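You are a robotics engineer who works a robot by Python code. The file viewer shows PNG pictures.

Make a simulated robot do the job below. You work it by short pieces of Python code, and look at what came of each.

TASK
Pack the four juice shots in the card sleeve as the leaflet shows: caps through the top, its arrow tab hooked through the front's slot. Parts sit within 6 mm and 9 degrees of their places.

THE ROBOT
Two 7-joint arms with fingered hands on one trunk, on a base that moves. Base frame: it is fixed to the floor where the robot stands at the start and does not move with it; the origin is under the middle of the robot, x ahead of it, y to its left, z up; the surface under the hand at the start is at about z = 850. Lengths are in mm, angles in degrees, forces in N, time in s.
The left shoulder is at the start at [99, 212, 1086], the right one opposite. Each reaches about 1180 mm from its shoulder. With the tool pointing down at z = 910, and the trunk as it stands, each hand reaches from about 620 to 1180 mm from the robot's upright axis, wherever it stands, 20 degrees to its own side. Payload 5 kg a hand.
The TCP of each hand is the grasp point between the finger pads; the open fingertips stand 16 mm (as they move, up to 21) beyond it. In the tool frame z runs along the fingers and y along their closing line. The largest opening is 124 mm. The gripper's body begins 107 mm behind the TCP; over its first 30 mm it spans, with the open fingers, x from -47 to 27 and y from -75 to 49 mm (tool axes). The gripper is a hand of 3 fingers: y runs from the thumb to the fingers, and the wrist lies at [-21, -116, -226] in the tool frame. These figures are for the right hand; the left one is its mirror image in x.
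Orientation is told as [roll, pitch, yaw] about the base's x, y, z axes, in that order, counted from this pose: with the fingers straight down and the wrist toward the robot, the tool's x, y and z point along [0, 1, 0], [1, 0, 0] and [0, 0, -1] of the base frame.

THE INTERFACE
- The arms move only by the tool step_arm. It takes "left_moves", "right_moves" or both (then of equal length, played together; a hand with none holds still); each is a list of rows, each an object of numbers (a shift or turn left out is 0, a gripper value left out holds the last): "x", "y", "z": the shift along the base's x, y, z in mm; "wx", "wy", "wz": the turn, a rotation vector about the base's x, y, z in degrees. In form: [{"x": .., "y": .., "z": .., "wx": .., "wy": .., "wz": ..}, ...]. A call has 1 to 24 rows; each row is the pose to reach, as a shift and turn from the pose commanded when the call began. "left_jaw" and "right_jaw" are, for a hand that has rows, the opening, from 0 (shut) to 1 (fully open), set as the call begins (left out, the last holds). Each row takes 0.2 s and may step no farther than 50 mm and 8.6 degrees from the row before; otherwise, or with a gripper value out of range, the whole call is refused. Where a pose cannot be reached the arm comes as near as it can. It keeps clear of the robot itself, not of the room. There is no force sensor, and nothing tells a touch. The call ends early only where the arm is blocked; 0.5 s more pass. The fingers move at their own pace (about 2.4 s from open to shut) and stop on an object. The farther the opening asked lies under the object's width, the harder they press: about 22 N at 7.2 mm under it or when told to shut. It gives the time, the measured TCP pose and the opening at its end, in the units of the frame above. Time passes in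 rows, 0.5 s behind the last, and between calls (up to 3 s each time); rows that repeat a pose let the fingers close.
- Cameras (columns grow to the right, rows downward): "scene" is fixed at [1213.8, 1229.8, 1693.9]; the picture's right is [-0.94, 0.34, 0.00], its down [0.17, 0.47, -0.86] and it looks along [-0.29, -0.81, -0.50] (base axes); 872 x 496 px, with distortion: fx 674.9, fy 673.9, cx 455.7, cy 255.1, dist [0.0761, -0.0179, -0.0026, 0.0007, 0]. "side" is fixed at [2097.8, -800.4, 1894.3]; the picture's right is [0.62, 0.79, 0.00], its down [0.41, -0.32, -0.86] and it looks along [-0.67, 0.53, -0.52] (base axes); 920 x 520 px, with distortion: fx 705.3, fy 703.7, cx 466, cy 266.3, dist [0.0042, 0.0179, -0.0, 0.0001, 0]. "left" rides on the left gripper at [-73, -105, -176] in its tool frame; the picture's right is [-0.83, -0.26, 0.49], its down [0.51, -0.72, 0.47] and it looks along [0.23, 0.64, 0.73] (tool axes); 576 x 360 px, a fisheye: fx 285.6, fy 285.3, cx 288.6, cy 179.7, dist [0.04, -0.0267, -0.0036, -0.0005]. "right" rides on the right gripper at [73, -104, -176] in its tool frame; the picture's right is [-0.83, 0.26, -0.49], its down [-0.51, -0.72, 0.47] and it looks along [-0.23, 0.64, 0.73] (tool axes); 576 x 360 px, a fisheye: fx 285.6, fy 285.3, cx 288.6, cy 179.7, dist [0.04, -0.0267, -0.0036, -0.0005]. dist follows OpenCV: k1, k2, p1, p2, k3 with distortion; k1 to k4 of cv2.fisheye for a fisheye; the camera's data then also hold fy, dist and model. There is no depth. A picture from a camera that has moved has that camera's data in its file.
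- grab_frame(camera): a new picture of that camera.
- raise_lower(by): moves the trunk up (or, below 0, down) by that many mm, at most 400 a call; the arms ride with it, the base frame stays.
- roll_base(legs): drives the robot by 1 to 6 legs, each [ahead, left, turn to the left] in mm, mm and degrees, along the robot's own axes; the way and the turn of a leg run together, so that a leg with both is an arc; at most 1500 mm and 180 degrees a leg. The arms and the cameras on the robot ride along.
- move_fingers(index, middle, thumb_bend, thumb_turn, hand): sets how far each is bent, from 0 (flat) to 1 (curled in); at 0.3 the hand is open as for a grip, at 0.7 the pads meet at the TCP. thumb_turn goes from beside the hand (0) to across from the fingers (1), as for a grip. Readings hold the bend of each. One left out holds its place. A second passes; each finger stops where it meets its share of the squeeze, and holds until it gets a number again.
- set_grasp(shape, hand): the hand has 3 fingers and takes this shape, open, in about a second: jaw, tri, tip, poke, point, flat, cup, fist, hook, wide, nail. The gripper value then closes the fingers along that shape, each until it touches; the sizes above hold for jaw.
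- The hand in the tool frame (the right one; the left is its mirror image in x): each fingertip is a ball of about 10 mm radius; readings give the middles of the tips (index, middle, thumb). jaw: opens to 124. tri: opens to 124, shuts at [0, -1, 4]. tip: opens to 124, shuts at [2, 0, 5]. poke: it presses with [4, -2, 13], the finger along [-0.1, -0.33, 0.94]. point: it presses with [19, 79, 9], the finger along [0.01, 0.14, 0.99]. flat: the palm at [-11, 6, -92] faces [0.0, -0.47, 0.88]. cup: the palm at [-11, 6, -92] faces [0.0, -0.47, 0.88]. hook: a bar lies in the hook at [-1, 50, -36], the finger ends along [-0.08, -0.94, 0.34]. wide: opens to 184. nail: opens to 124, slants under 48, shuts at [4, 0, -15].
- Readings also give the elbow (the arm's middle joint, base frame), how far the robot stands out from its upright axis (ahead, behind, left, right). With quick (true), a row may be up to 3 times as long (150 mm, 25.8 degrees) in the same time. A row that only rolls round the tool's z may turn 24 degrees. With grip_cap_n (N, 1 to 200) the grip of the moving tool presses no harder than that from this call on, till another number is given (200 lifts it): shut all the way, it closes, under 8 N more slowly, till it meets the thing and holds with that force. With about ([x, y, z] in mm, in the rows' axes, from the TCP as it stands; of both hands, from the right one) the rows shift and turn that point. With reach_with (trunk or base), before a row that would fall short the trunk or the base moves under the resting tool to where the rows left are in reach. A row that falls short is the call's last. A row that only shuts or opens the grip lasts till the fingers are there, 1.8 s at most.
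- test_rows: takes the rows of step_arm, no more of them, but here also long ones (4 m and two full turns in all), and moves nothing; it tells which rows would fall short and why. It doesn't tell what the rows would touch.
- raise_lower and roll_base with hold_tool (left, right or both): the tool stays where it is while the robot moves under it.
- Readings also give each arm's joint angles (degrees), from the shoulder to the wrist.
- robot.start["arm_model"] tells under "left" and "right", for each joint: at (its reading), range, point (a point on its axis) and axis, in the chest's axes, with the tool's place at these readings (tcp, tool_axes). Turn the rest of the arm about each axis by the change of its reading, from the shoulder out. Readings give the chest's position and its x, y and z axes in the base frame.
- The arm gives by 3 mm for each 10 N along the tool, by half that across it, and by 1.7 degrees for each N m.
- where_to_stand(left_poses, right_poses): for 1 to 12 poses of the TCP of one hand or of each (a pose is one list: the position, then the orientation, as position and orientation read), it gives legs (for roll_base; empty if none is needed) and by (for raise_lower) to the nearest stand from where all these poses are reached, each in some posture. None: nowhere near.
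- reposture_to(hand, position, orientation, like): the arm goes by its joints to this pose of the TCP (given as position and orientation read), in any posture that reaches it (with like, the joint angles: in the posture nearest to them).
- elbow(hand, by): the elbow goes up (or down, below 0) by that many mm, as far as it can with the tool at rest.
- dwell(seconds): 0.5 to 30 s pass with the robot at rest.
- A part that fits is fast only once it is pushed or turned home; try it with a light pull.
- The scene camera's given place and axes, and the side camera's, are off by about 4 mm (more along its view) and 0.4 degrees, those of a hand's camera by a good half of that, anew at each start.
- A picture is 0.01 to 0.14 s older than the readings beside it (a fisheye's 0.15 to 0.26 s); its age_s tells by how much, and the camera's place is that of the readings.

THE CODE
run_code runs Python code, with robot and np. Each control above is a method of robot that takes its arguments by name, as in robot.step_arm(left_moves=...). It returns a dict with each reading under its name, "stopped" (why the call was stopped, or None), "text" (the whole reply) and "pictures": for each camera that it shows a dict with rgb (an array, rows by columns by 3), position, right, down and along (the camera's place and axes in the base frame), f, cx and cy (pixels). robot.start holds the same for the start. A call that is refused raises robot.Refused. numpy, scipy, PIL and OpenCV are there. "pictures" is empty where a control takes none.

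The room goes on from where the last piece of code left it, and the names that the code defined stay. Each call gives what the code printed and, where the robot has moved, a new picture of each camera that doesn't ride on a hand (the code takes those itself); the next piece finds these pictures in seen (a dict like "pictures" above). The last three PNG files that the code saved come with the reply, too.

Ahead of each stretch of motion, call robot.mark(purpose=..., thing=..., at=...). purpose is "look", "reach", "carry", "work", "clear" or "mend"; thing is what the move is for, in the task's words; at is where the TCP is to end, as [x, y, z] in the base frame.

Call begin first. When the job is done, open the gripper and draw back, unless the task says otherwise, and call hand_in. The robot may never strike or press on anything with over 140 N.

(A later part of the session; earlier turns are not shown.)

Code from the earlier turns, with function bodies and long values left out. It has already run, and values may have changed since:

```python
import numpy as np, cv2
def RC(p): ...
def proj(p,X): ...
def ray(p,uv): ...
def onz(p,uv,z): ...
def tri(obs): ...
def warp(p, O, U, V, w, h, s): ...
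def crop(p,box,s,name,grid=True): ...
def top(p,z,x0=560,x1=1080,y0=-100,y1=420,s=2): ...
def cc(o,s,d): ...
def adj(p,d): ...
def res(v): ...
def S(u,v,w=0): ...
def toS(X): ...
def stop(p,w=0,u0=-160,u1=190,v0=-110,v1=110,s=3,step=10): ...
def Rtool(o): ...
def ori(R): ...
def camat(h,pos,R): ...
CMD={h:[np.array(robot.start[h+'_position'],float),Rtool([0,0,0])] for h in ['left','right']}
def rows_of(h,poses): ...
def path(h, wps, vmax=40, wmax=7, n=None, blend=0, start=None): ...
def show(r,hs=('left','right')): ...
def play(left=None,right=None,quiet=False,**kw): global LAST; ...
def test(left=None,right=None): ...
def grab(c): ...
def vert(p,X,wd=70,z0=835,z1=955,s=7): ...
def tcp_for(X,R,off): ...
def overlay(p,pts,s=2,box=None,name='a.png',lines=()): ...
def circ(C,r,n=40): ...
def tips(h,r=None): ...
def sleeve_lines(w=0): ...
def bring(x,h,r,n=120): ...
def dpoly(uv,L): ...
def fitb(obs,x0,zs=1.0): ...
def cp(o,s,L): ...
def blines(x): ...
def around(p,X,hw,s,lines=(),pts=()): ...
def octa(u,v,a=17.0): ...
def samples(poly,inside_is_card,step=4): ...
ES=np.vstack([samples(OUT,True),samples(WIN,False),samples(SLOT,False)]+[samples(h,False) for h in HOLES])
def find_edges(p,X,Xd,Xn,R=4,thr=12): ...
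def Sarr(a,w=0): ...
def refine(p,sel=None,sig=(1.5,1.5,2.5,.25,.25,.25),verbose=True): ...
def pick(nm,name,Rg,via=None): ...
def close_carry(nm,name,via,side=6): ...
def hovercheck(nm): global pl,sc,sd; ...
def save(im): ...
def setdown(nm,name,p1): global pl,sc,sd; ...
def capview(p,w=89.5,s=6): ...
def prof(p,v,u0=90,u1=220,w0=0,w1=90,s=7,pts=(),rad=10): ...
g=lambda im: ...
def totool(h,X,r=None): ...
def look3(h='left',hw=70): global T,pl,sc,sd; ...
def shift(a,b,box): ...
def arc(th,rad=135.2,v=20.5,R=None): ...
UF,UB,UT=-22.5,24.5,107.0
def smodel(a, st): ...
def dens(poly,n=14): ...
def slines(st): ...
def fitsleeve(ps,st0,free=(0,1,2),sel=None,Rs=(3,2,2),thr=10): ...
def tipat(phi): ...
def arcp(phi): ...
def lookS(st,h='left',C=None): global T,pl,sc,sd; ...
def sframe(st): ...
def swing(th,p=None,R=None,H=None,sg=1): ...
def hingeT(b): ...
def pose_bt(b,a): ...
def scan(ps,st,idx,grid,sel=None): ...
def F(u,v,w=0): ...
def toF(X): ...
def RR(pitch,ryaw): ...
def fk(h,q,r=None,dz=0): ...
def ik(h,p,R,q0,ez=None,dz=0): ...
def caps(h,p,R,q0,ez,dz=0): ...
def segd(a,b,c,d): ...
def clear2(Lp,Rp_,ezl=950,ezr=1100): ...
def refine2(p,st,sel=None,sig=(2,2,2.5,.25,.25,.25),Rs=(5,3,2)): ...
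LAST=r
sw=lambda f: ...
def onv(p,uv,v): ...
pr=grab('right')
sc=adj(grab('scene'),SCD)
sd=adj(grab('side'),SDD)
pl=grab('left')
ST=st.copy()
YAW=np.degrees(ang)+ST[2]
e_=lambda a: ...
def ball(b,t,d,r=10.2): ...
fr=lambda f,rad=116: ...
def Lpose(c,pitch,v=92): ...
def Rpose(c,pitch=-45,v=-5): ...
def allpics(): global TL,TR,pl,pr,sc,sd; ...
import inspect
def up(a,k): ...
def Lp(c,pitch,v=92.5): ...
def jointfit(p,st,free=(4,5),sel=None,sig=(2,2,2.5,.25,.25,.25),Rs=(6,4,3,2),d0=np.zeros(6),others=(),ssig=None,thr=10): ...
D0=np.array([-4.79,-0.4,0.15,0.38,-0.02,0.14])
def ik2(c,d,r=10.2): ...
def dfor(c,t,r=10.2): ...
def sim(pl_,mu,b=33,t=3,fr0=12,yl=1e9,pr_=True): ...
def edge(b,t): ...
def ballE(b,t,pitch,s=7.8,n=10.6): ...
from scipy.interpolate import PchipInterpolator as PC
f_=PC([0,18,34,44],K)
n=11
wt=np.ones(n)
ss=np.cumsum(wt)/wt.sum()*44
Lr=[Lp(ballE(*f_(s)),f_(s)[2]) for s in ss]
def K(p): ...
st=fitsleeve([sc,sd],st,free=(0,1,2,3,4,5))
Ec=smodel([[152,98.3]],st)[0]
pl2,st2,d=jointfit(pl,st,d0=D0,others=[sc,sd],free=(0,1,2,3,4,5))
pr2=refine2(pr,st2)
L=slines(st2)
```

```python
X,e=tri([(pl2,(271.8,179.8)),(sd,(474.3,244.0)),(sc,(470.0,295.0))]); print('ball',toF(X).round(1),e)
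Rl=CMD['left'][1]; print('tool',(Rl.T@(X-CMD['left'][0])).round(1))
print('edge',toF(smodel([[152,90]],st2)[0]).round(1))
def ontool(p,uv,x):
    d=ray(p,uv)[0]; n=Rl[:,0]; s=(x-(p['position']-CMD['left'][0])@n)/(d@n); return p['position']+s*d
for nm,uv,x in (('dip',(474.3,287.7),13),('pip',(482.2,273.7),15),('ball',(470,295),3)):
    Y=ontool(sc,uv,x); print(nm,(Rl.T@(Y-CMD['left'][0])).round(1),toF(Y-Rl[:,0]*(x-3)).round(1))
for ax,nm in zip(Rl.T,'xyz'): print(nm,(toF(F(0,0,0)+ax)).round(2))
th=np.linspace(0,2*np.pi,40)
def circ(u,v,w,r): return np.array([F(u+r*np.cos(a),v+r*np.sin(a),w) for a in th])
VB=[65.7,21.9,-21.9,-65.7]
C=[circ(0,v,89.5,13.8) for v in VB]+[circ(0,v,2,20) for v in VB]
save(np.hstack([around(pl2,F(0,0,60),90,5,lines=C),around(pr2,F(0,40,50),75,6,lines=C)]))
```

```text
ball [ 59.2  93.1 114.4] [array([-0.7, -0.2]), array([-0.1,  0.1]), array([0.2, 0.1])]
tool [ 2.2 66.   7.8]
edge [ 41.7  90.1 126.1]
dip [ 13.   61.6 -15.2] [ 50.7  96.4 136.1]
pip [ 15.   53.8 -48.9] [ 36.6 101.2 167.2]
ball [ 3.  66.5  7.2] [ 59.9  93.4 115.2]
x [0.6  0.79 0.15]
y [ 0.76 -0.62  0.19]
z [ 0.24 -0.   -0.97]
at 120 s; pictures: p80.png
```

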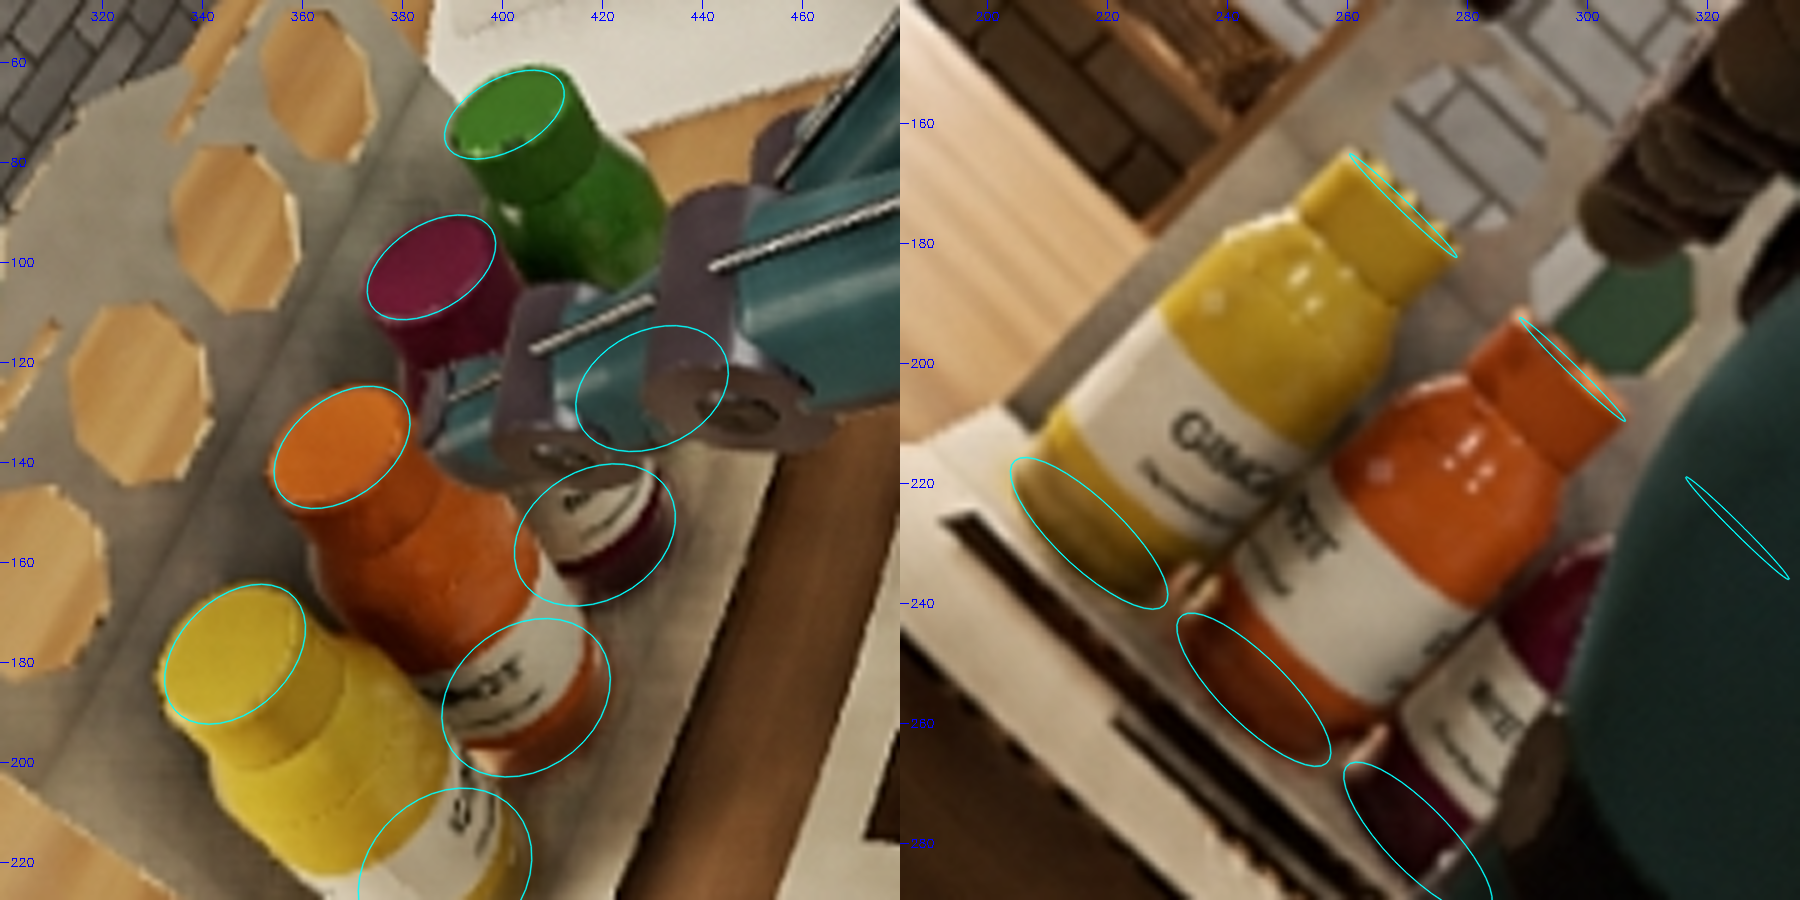

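```python
ST=st2.copy(); O_,U_,V_=sframe(ST)
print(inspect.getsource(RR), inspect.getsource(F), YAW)
Eh=smodel([[152,88]],ST)[0]; EH=Rl.T@(Eh-CMD['left'][0]); print(EH.round(1), toF(Eh).round(1), edge(80.43,3.62).round(1))
def Hp(b,t,pitch,v=88,dr=0):
    R=RR(pitch,-38); c=edge(b,t); return (tcp_for(F(c[0],v,c[1]+dr),R,EH),R)
for a in [(94.5,3,-25),(95,10,-28),(90,35,-34),(90,45,-35)]:
    P=Hp(*a); print(a,clear2(P,CMD['right'])[:3])
print(test(left=[Hp(94.5,3,-25),Hp(95,10,-28),Hp(90,35,-34),Hp(90,45,-35)]))
```

```text
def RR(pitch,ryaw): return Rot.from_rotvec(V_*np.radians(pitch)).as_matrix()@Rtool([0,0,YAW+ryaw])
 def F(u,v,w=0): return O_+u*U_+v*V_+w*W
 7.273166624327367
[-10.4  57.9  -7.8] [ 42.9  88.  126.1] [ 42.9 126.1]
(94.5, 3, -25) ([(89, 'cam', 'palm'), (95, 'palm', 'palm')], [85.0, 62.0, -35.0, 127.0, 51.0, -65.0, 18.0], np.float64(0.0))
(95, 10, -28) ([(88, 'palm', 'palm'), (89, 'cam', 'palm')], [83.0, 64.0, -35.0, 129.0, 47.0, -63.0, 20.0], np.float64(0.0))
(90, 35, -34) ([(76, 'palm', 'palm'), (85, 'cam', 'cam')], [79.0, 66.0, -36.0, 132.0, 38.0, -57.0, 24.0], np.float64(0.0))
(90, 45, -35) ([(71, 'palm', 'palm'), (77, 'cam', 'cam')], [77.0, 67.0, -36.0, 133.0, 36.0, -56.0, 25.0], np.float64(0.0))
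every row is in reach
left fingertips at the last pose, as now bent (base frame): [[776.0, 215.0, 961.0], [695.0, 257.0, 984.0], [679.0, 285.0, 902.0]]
at 122 s; pictures: scene, side
```

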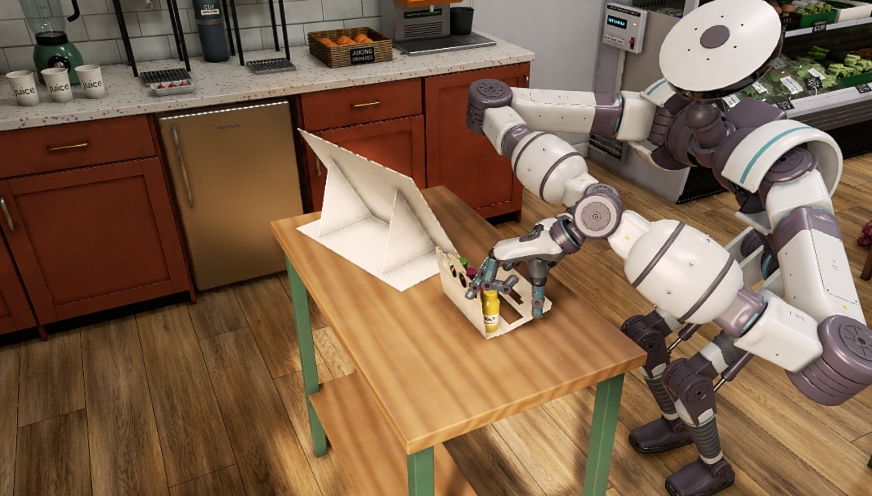

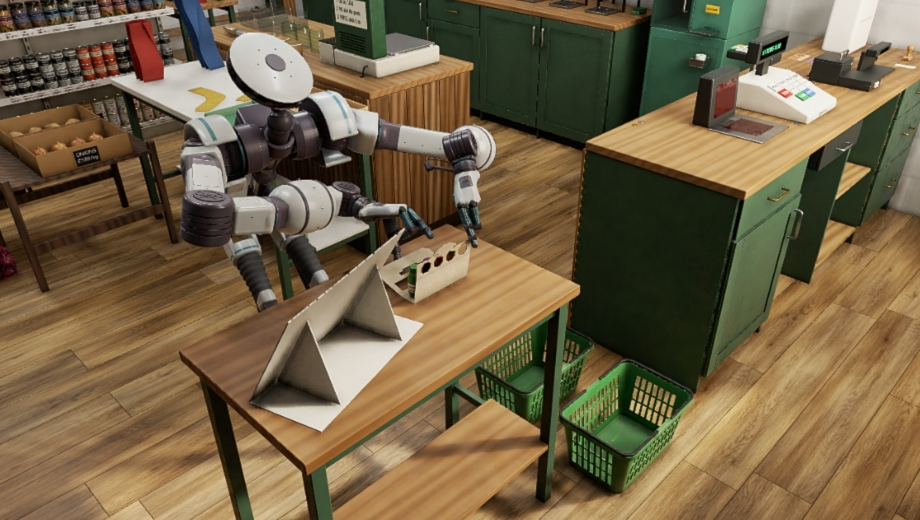

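```python
seq=[(82.5,3.6,-16),(86,3.6,-19),(89.5,3.6,-22),(92.5,3.6,-24.5),(94.5,4.5,-26),(95,7,-27),(95,10,-28)]
Lr=[Hp(*a) for a in seq]
robot.mark(purpose='work',thing='top of the card sleeve',at=[float(x) for x in Lr[-1][0]])
play(left=Lr)
allpics()
def look(bs,ts,fs=None):
    global st,pl2,pr2,L
    st=scan([sc,sd],ST,(4,5),[(b,t) for b in bs for t in ts],sel=ES[:,0]>UB)
    if fs is not None: st=scan([sc,sd,pr],st,(3,),[(f,) for f in fs],sel=ES[:,0]<UF)
    st=fitsleeve([sc,sd],st,free=(0,1,2,3,4,5))
    pl2,st,d=jointfit(pl,st,d0=D0,others=[sc,sd],free=(0,1,2,3,4,5),Rs=(4,3,2))
    pr2=refine2(pr,st); L=slines(st)
    C=[circ(0,v,89.5,13.8) for v in VB]
    save(np.hstack([around(sc,F(0,50,60),50,9,lines=L),around(sd,F(10,20,60),50,9,lines=L)]))
    save(np.hstack([around(pl2,F(0,10,60),112,4,lines=L+C),around(pr2,F(0,30,60),112,4,lines=L+C)]))
look(range(76,104,2),range(0,50,3))
```

```text
t 124.1 stopped None
  left [733.9, 250.8, 949.5] [17.9, -21.8, -34.0] gap 110.9 err [-0.3  0.2 -0. ] j [87.3, 66.4, -41.3, 128.8, 47.7, -59.9, 23.0] tips [[0.2, 66.0, 3.9], [12.1, -3.6, -57.2], [0.2, -66.8, 4.2]]
L idx [ 22.3  91.8 121.6] R thumb [-155.5   -4.7   25.7]
[(np.int64(381), (94, 9)), (np.int64(379), (94, 12)), (np.int64(375), (96, 3)), (np.int64(371), (96, 6))]
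sleeve [-12.24  -0.97   0.57  12.92  94.26   9.17] [391, 338] 0.13
joint [-2.74  0.62  0.8   0.15 -0.37  0.06] [-12.07  -0.94   0.58  13.05  94.31   9.51] 362 0.24
refine [-1.68  0.45 -0.26  0.05 -0.23  0.04  0.04] 221 0.15
at 124 s; pictures: scene, side, p81.png, p82.png
```

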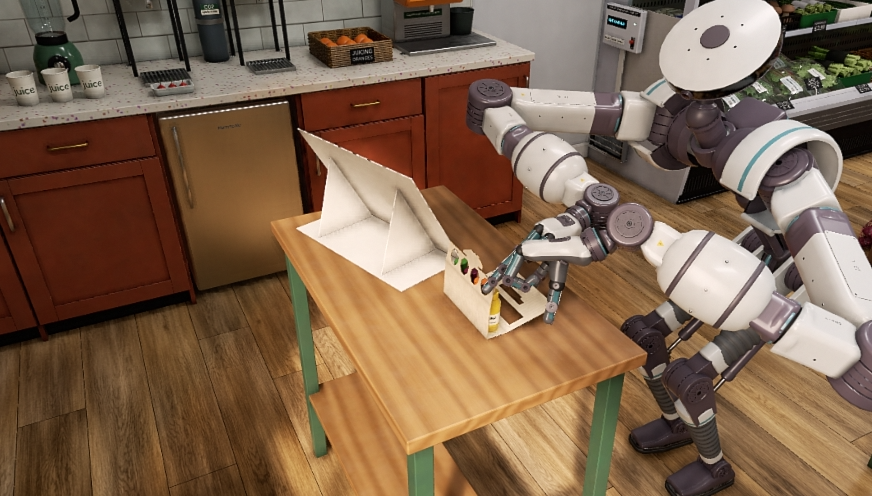

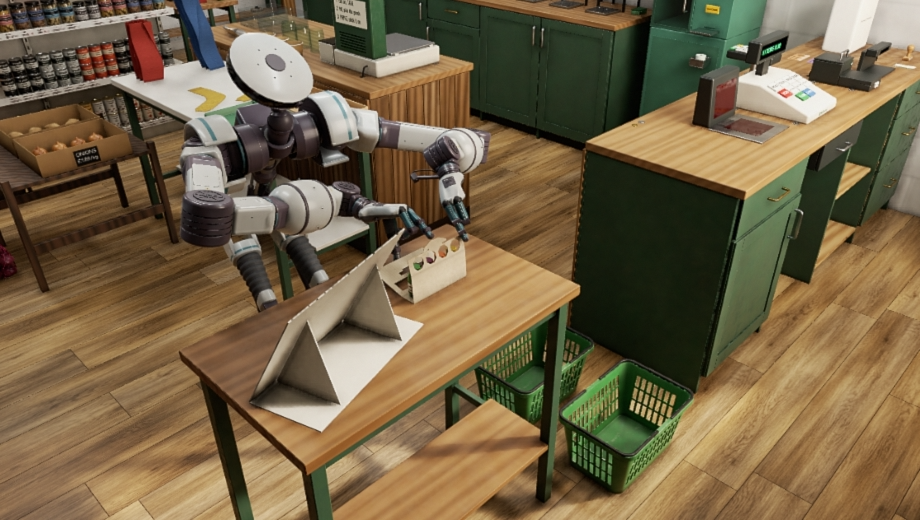

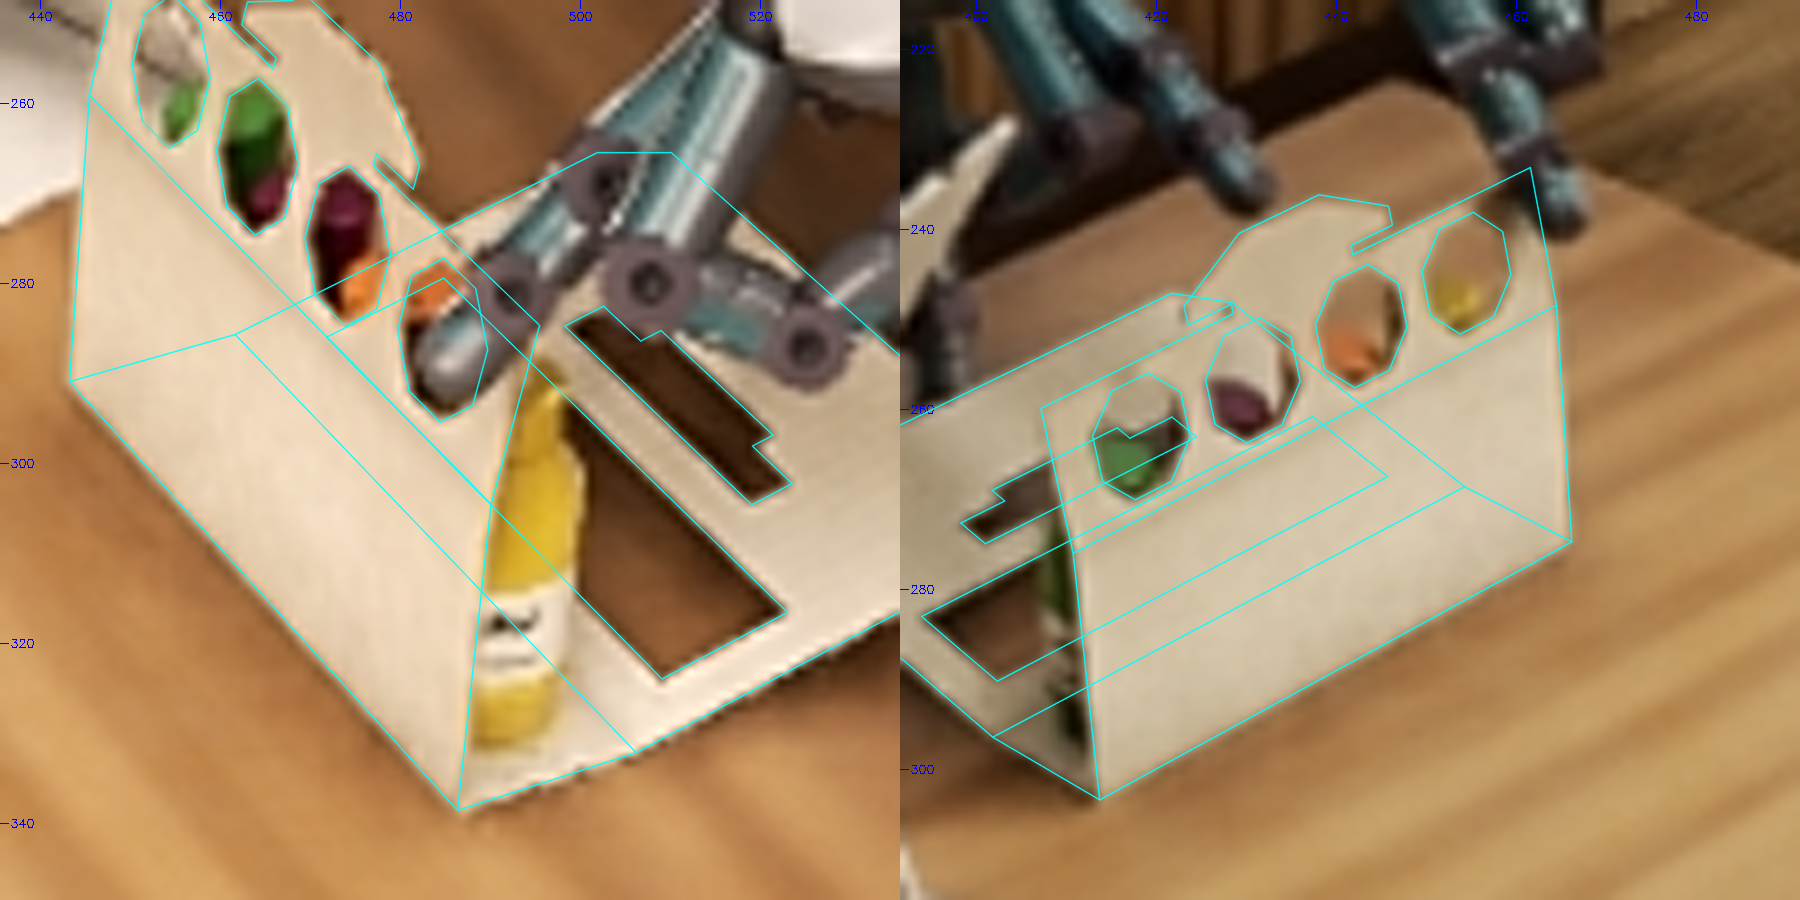

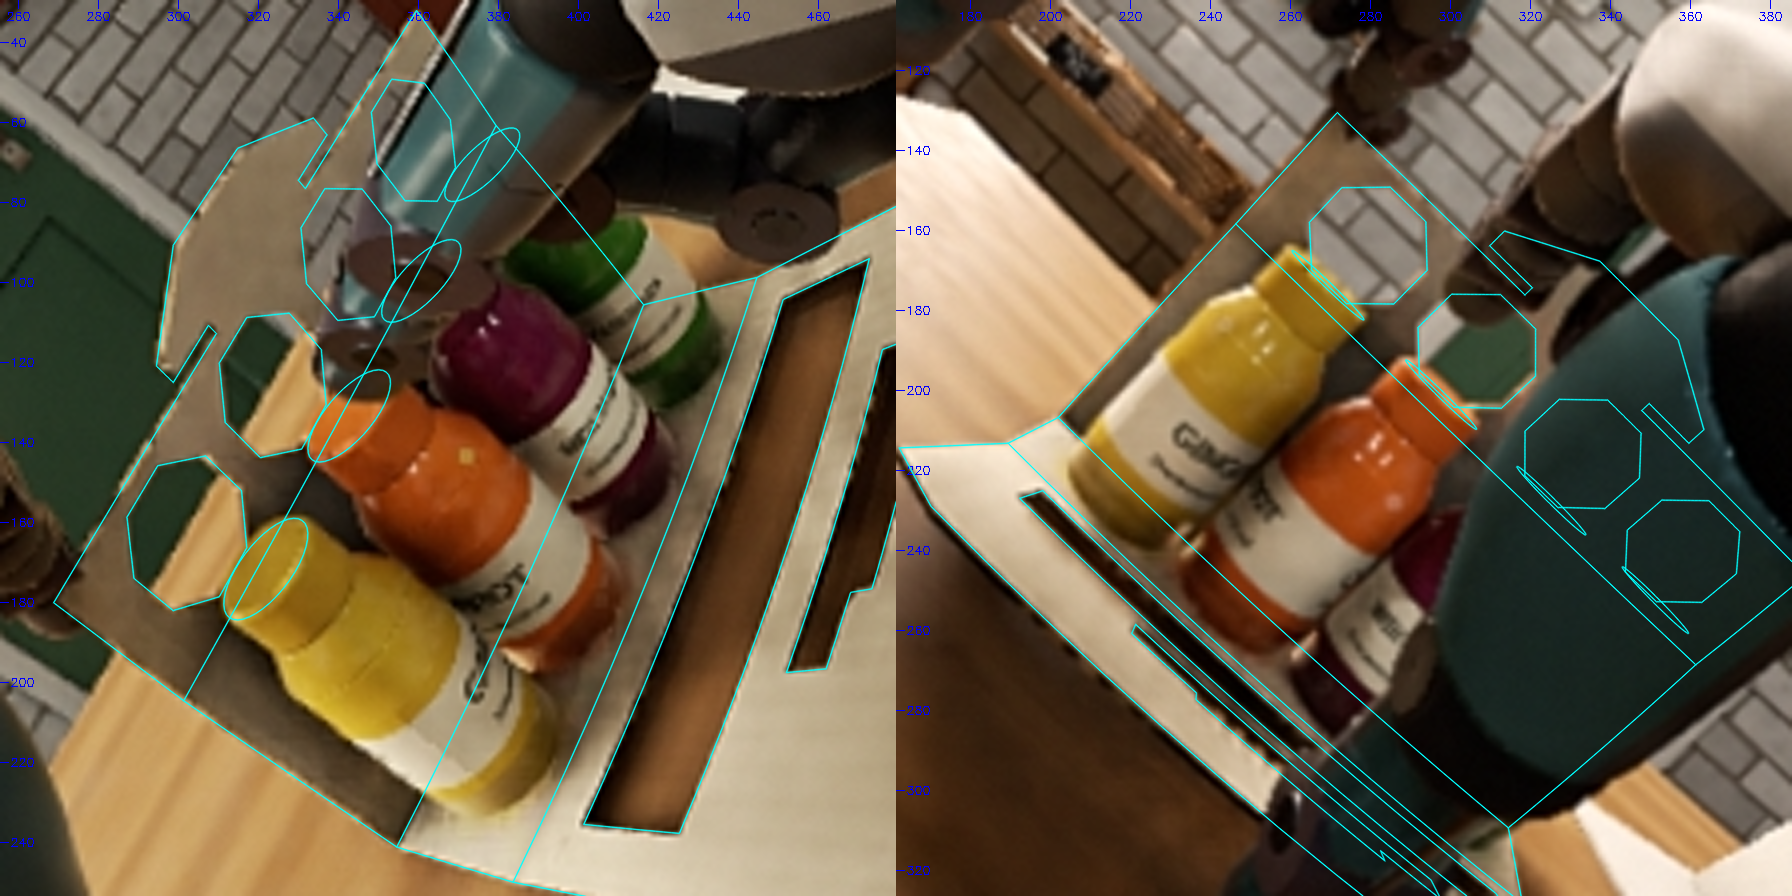

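```python
ST=st.copy(); O_,U_,V_=sframe(ST)
Rl=CMD['left'][1]
X,e=tri([(pl2,(271.5,180.0)),(sd,(464.8,237.3)),(sc,(485.7,289.3))]); print('ball',toF(X).round(1),e,'tool',(Rl.T@(X-CMD['left'][0])).round(1))
print('edge',edge(ST[4],ST[5]).round(1))
print('ik',dfor(toF(X)[[0,2]],ST[5]))
Ec=smodel([[152,98.3]],st)[0]
save(np.hstack([g(around(pl2,Ec,40,11,pts=[X])),g(around(pr2,Ec,40,11,pts=[X]))]))
save(np.hstack([around(sc,Ec,25,18,pts=[X]),around(sd,Ec,25,18,pts=[X])]))
```

```text
ball [ 25.1  93.9 119. ] [array([-1.1, -0.1]), array([0.2, 0.7]), array([ 0.7, -0.6])] tool [ 2.9 65.4  7.2]
edge [  7.5 126. ]
ik (np.float64(91.7362552861808), np.float64(35.274549964359394))
at 124 s; pictures: p83.png, p84.png
```

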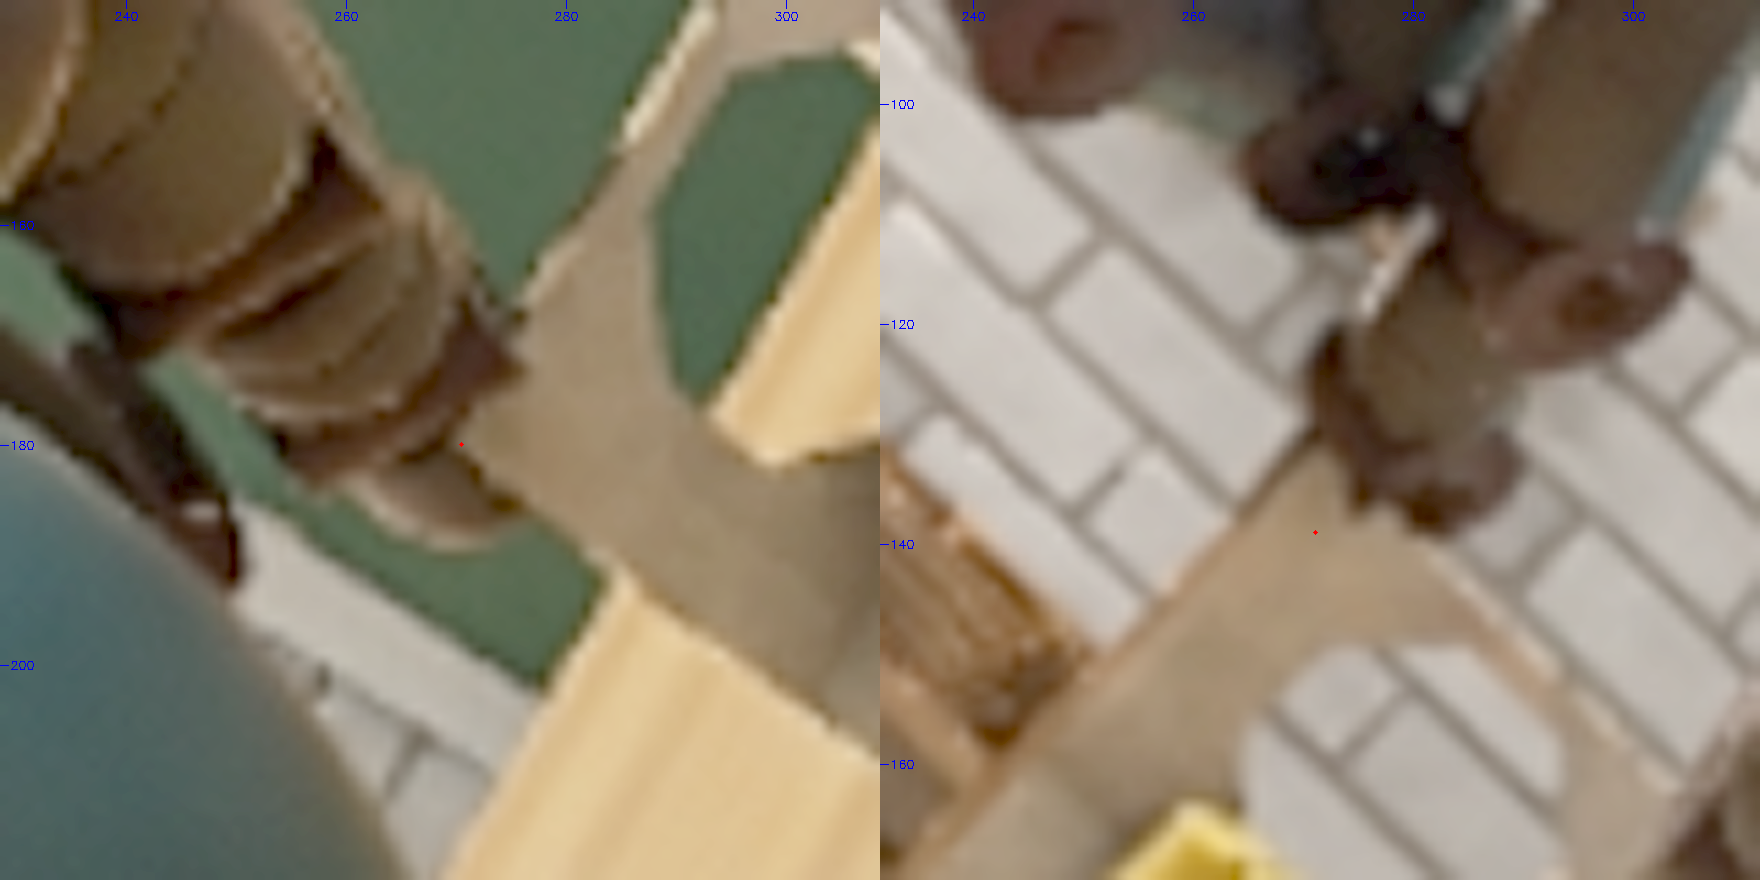

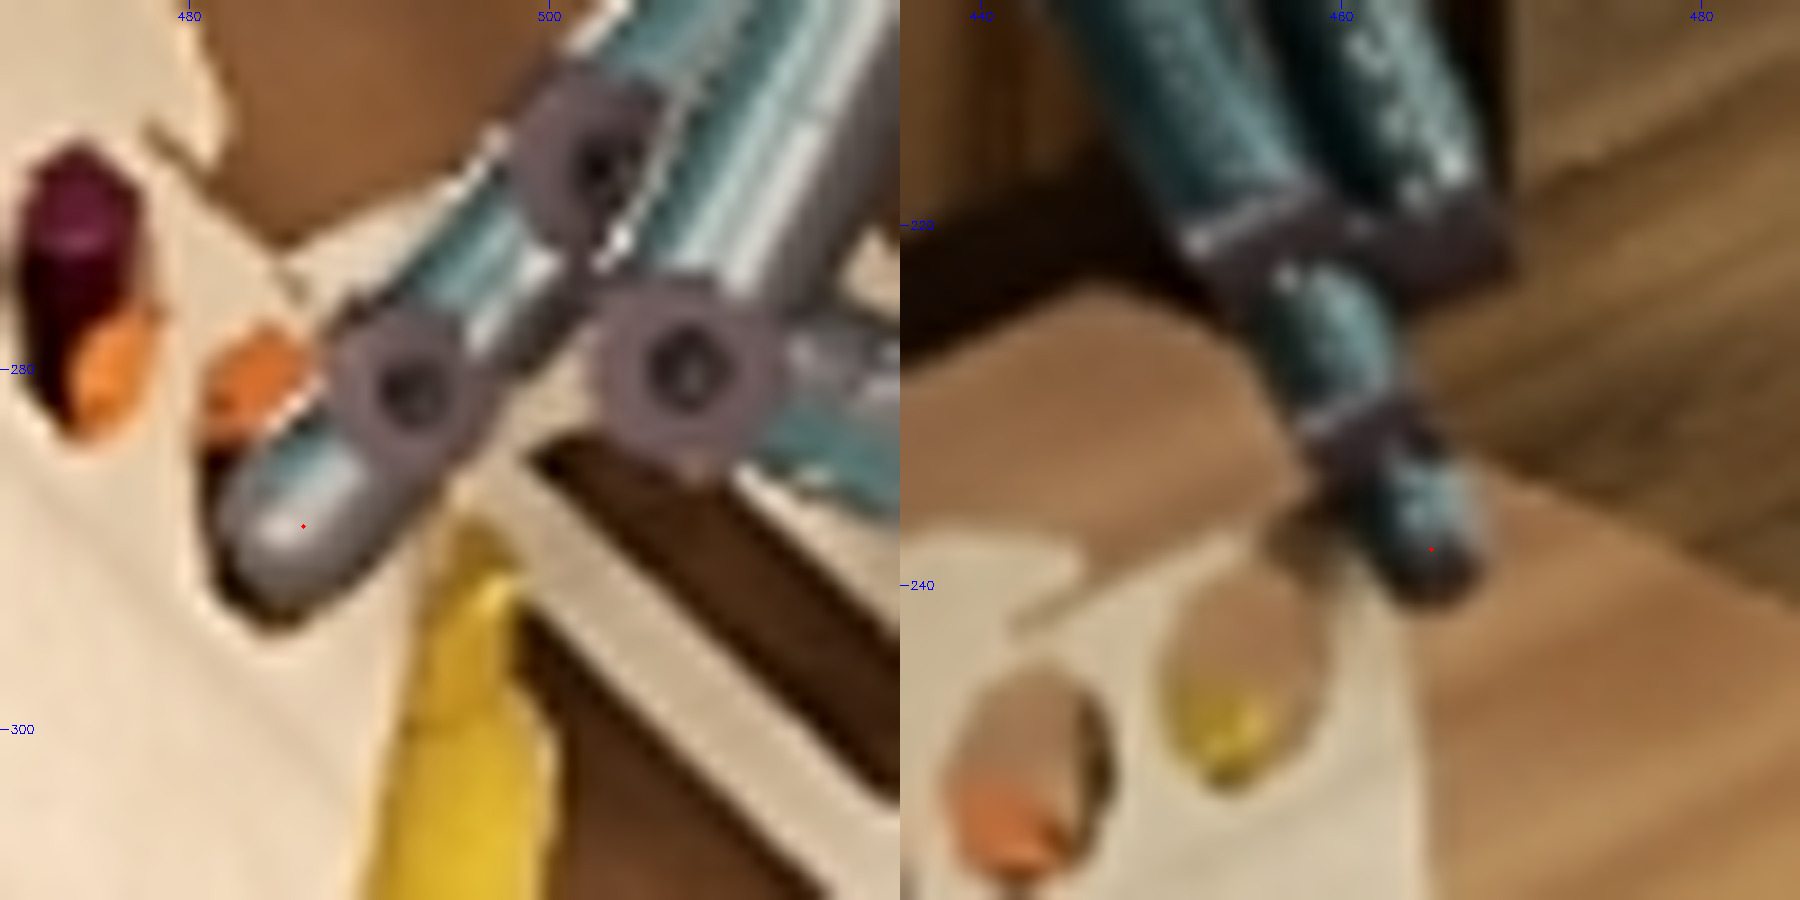

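```python
IDX=np.array([2.7,66.0,7.3])
print('right tips',[toF(x).round(0) for x in TR])
def Pe(b,t,pitch,s,v=93): return Lpose(ballE(b,t,pitch-8,s=s,n=10.2),pitch,v)
def Pb(b,t,pitch,d,v=93): return Lpose(ball(b,t,d),pitch,v)
print((Pe(94.3,9.5,-28,16,93.9)[0]-CMD['left'][0]).round(1))
Lr=[Pe(94.3,10,-28,14),Pe(94.3,11,-28,10.5),Pe(94.2,15,-28,8),Pe(94,21,-28,7.7),Pe(93.5,27,-28,7.7),Pe(93,33,-28,7.8),Pb(92.8,40,-27,35.7),Pb(92.7,47,-25,34.1),Pb(92.7,52,-23,32.8),Pb(92.7,55,-22,32.1)]
print([toF(p+R@IDX).round(1).tolist() for p,R in Lr])
assert toF(TR[0])[0]<-60
robot.mark(purpose='work',thing='top of the card sleeve',at=[float(x) for x in Lr[-1][0]])
play(left=Lr)
allpics()
look(range(84,104,2),range(20,75,3))
```

```text
right tips [array([-57.,  36., 122.]), array([-148.,    3.,  116.]), array([-155.,   -5.,   26.])]
[-0.3  0.4 -0.1]
[[23.7, 93.0, 120.5], [20.9, 93.0, 123.2], [16.6, 93.0, 124.3], [12.5, 93.0, 122.8], [9.4, 93.0, 120.9], [6.6, 93.0, 118.5], [3.7, 93.0, 115.5], [1.2, 93.0, 112.2], [-0.3, 93.0, 109.7], [-1.1, 93.0, 108.2]]
Traceback (most recent call last):
  File "code78", line 8, in <module>
    assert toF(TR[0])[0]<-60
           ^^^^^^^^^^^^^^^^^
AssertionError
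at 124 s; pictures: none, as the robot has not moved
```

```python
robot.mark(purpose='work',thing='top of the card sleeve',at=[float(x) for x in Lr[-1][0]])
play(left=Lr)
allpics()
look(range(84,104,2),range(20,75,3))
```

```text
t 126.9 stopped None
  left [708.6, 247.2, 945.0] [14.0, -17.2, -32.6] gap 110.4 err [2.3 0.8 1.1] j [88.4, 66.9, -41.0, 130.1, 53.7, -64.3, 23.5] tips [[-0.7, 57.6, 6.4], [12.1, -3.6, -57.2], [0.2, -66.8, 4.2]]
L idx [ -6.9  96.2 106.9] R thumb [-155.6   -4.7   24.8]
[(np.int64(134), (102, 38)), (np.int64(126), (102, 44)), (np.int64(125), (100, 53)), (np.int64(124), (100, 50))]
sleeve [-13.16  -0.96   0.74  13.12 110.27   6.56] [368, 323] 0.24
joint [-2.11  2.06 -0.8   0.22 -0.06 -0.37] [-12.99  -0.93   0.74  13.25 110.37   6.91] 270 0.29
refine [-3.64  1.25 -0.27 -0.07 -0.6   0.08 -0.  ] 208 0.13
at 127 s; pictures: scene, side, p85.png, p86.png
```

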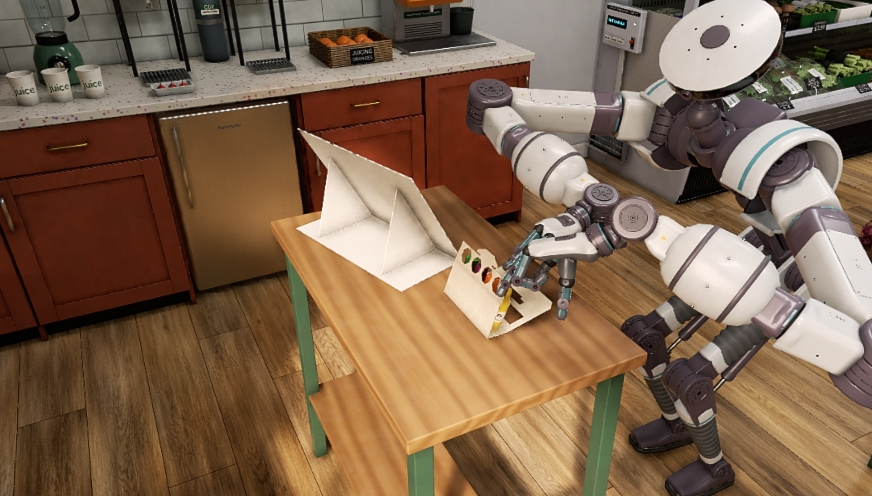

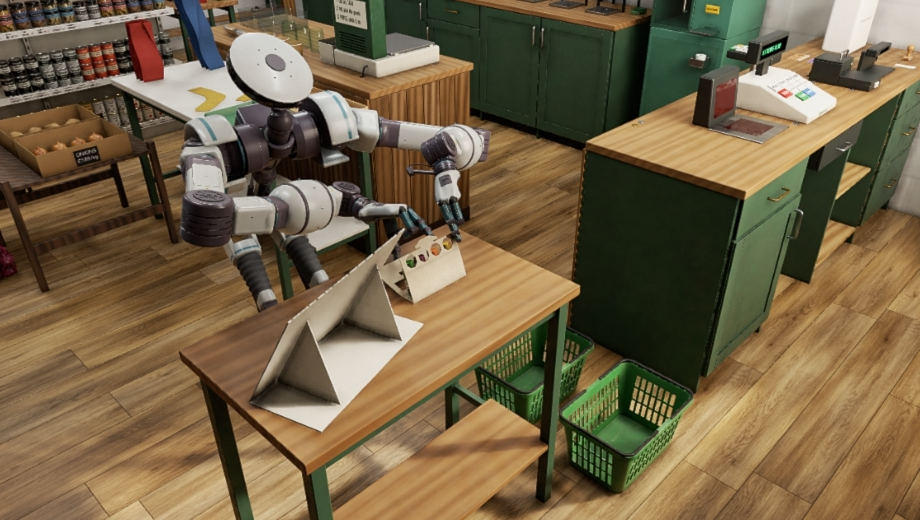

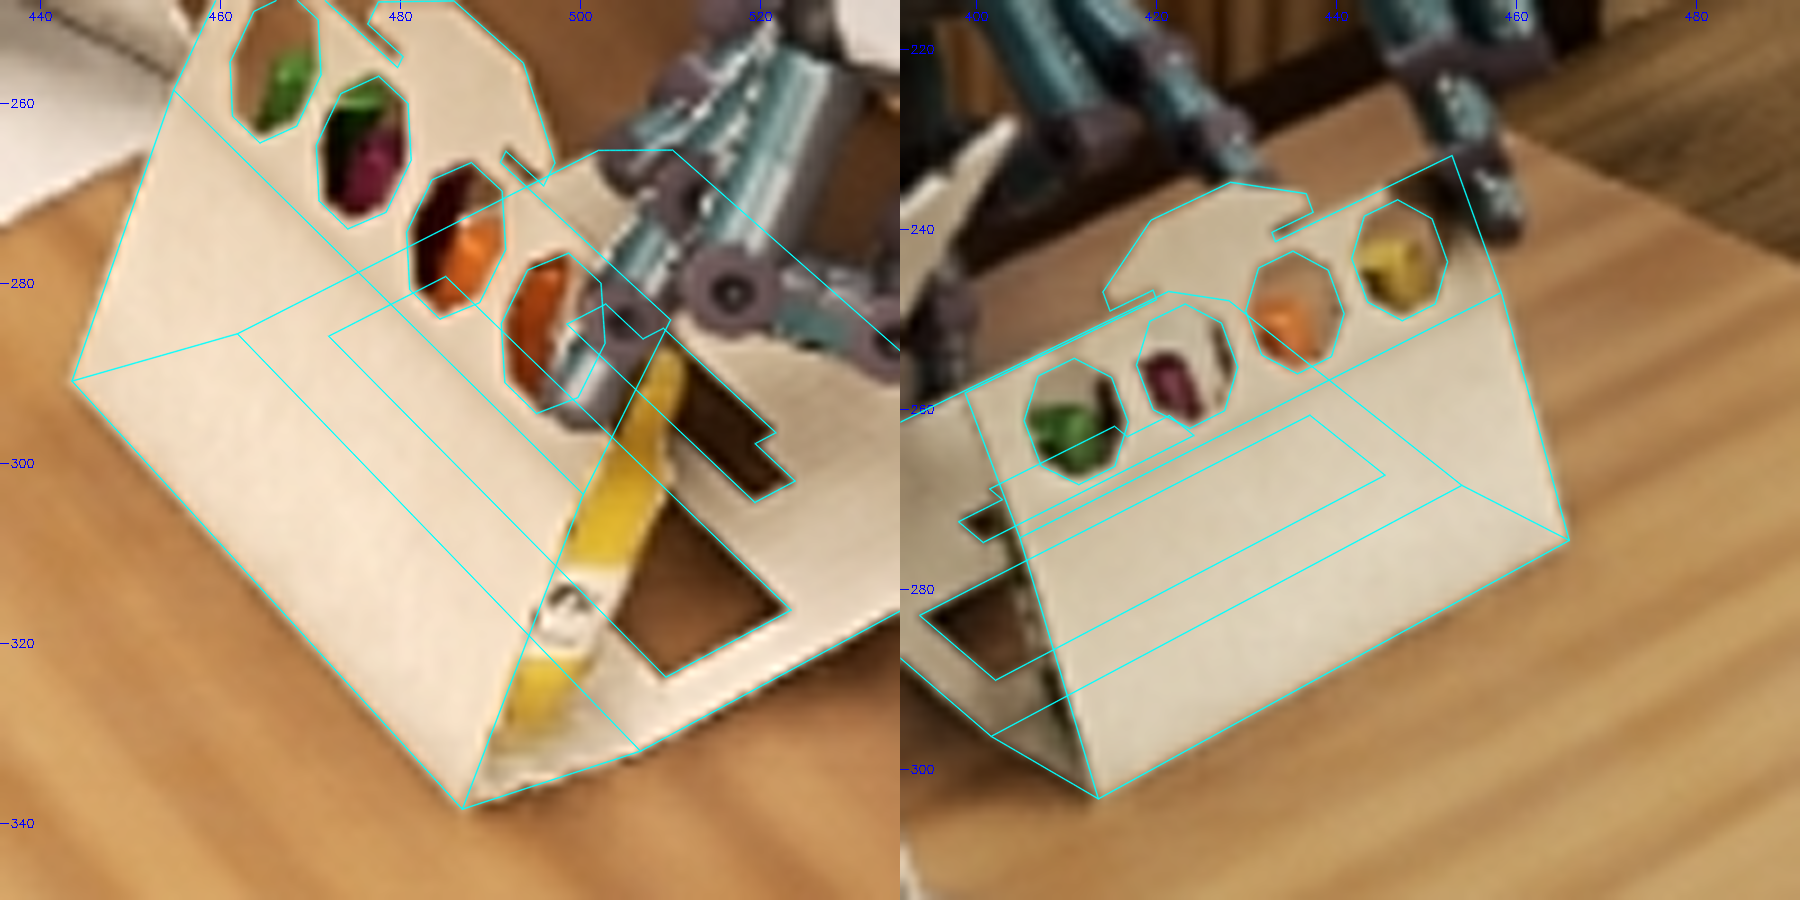

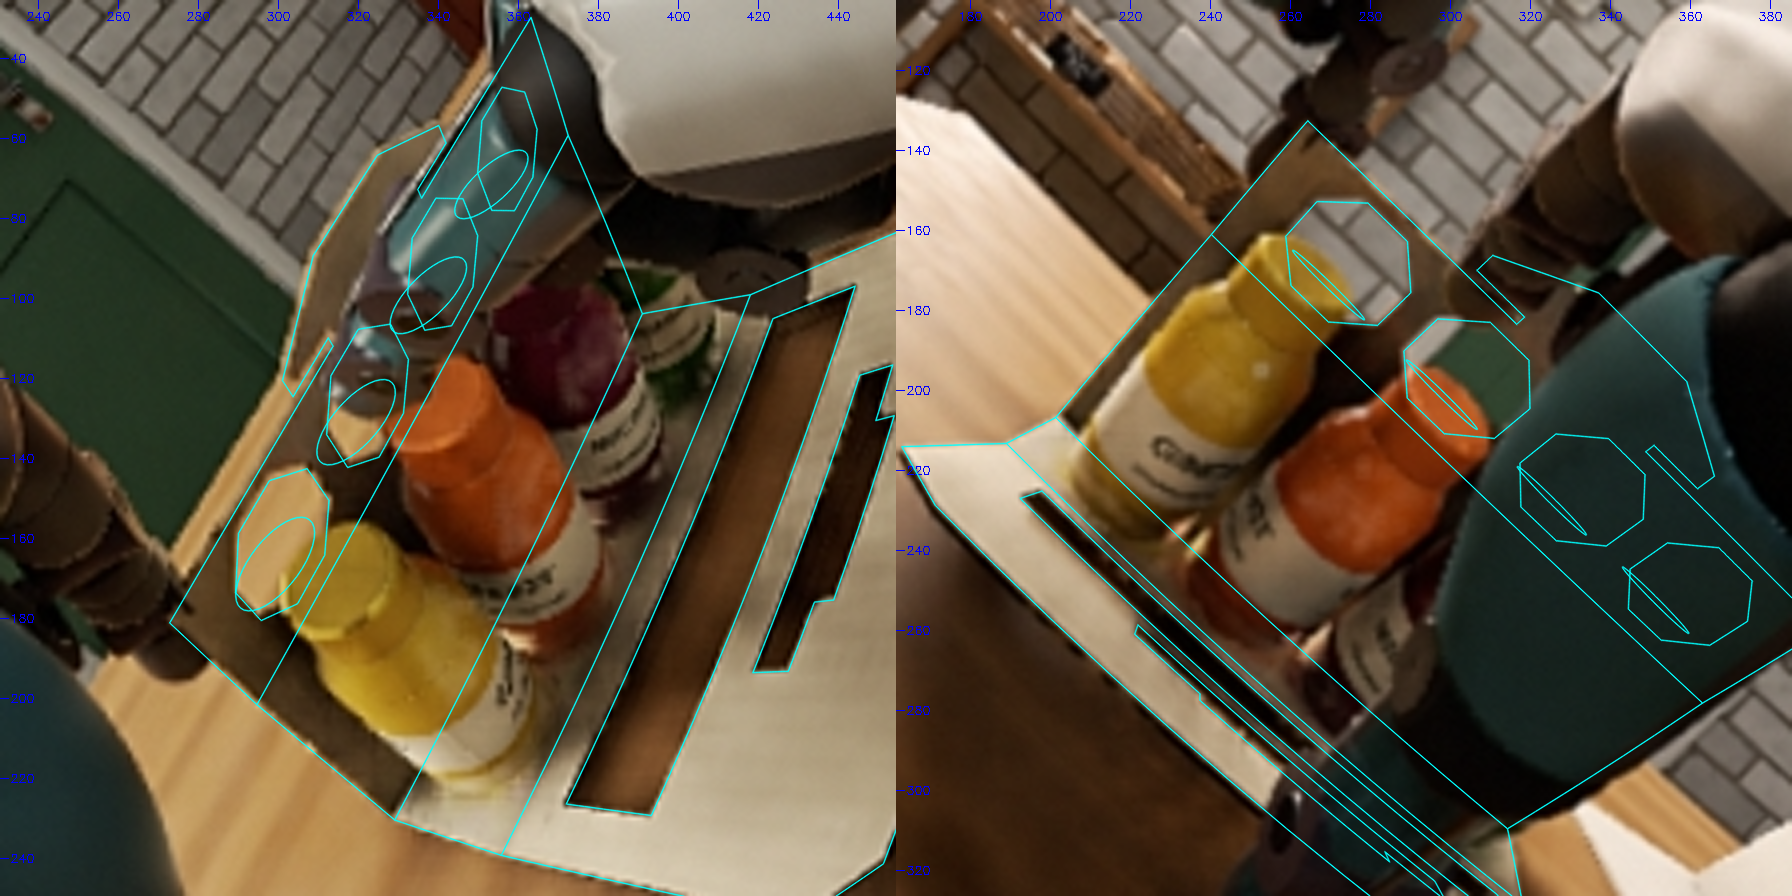

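```python
def fresh():
    global LAST
    r=robot.grab_frame(camera='side')
    if 'left_position' in r: LAST=r
    print({k:r[k] for k in r if k in('time_s','left_position','left_finger_gap','left_bend','left_fingertips')})
fresh()
allpics()
look(range(100,118,2),range(0,30,3))
```

```text
{}
L idx [ -6.9  96.2 106.9] R thumb [-155.6   -4.7   24.8]
[(np.int64(398), (110, 3)), (np.int64(389), (110, 0)), (np.int64(389), (108, 9)), (np.int64(386), (110, 6))]
sleeve [-12.95  -0.88   0.87  14.78 108.99   3.76] [363, 321] 0.13
joint [-2.83  2.9   0.23  0.17 -0.22 -0.13] [-12.8   -0.85   0.88  14.96 108.87   4.88] 287 0.25
refine [-0.93  0.96 -0.93 -0.08 -0.17 -0.03  0.05] 193 0.13
at 129 s; pictures: p87.png, p88.png
```

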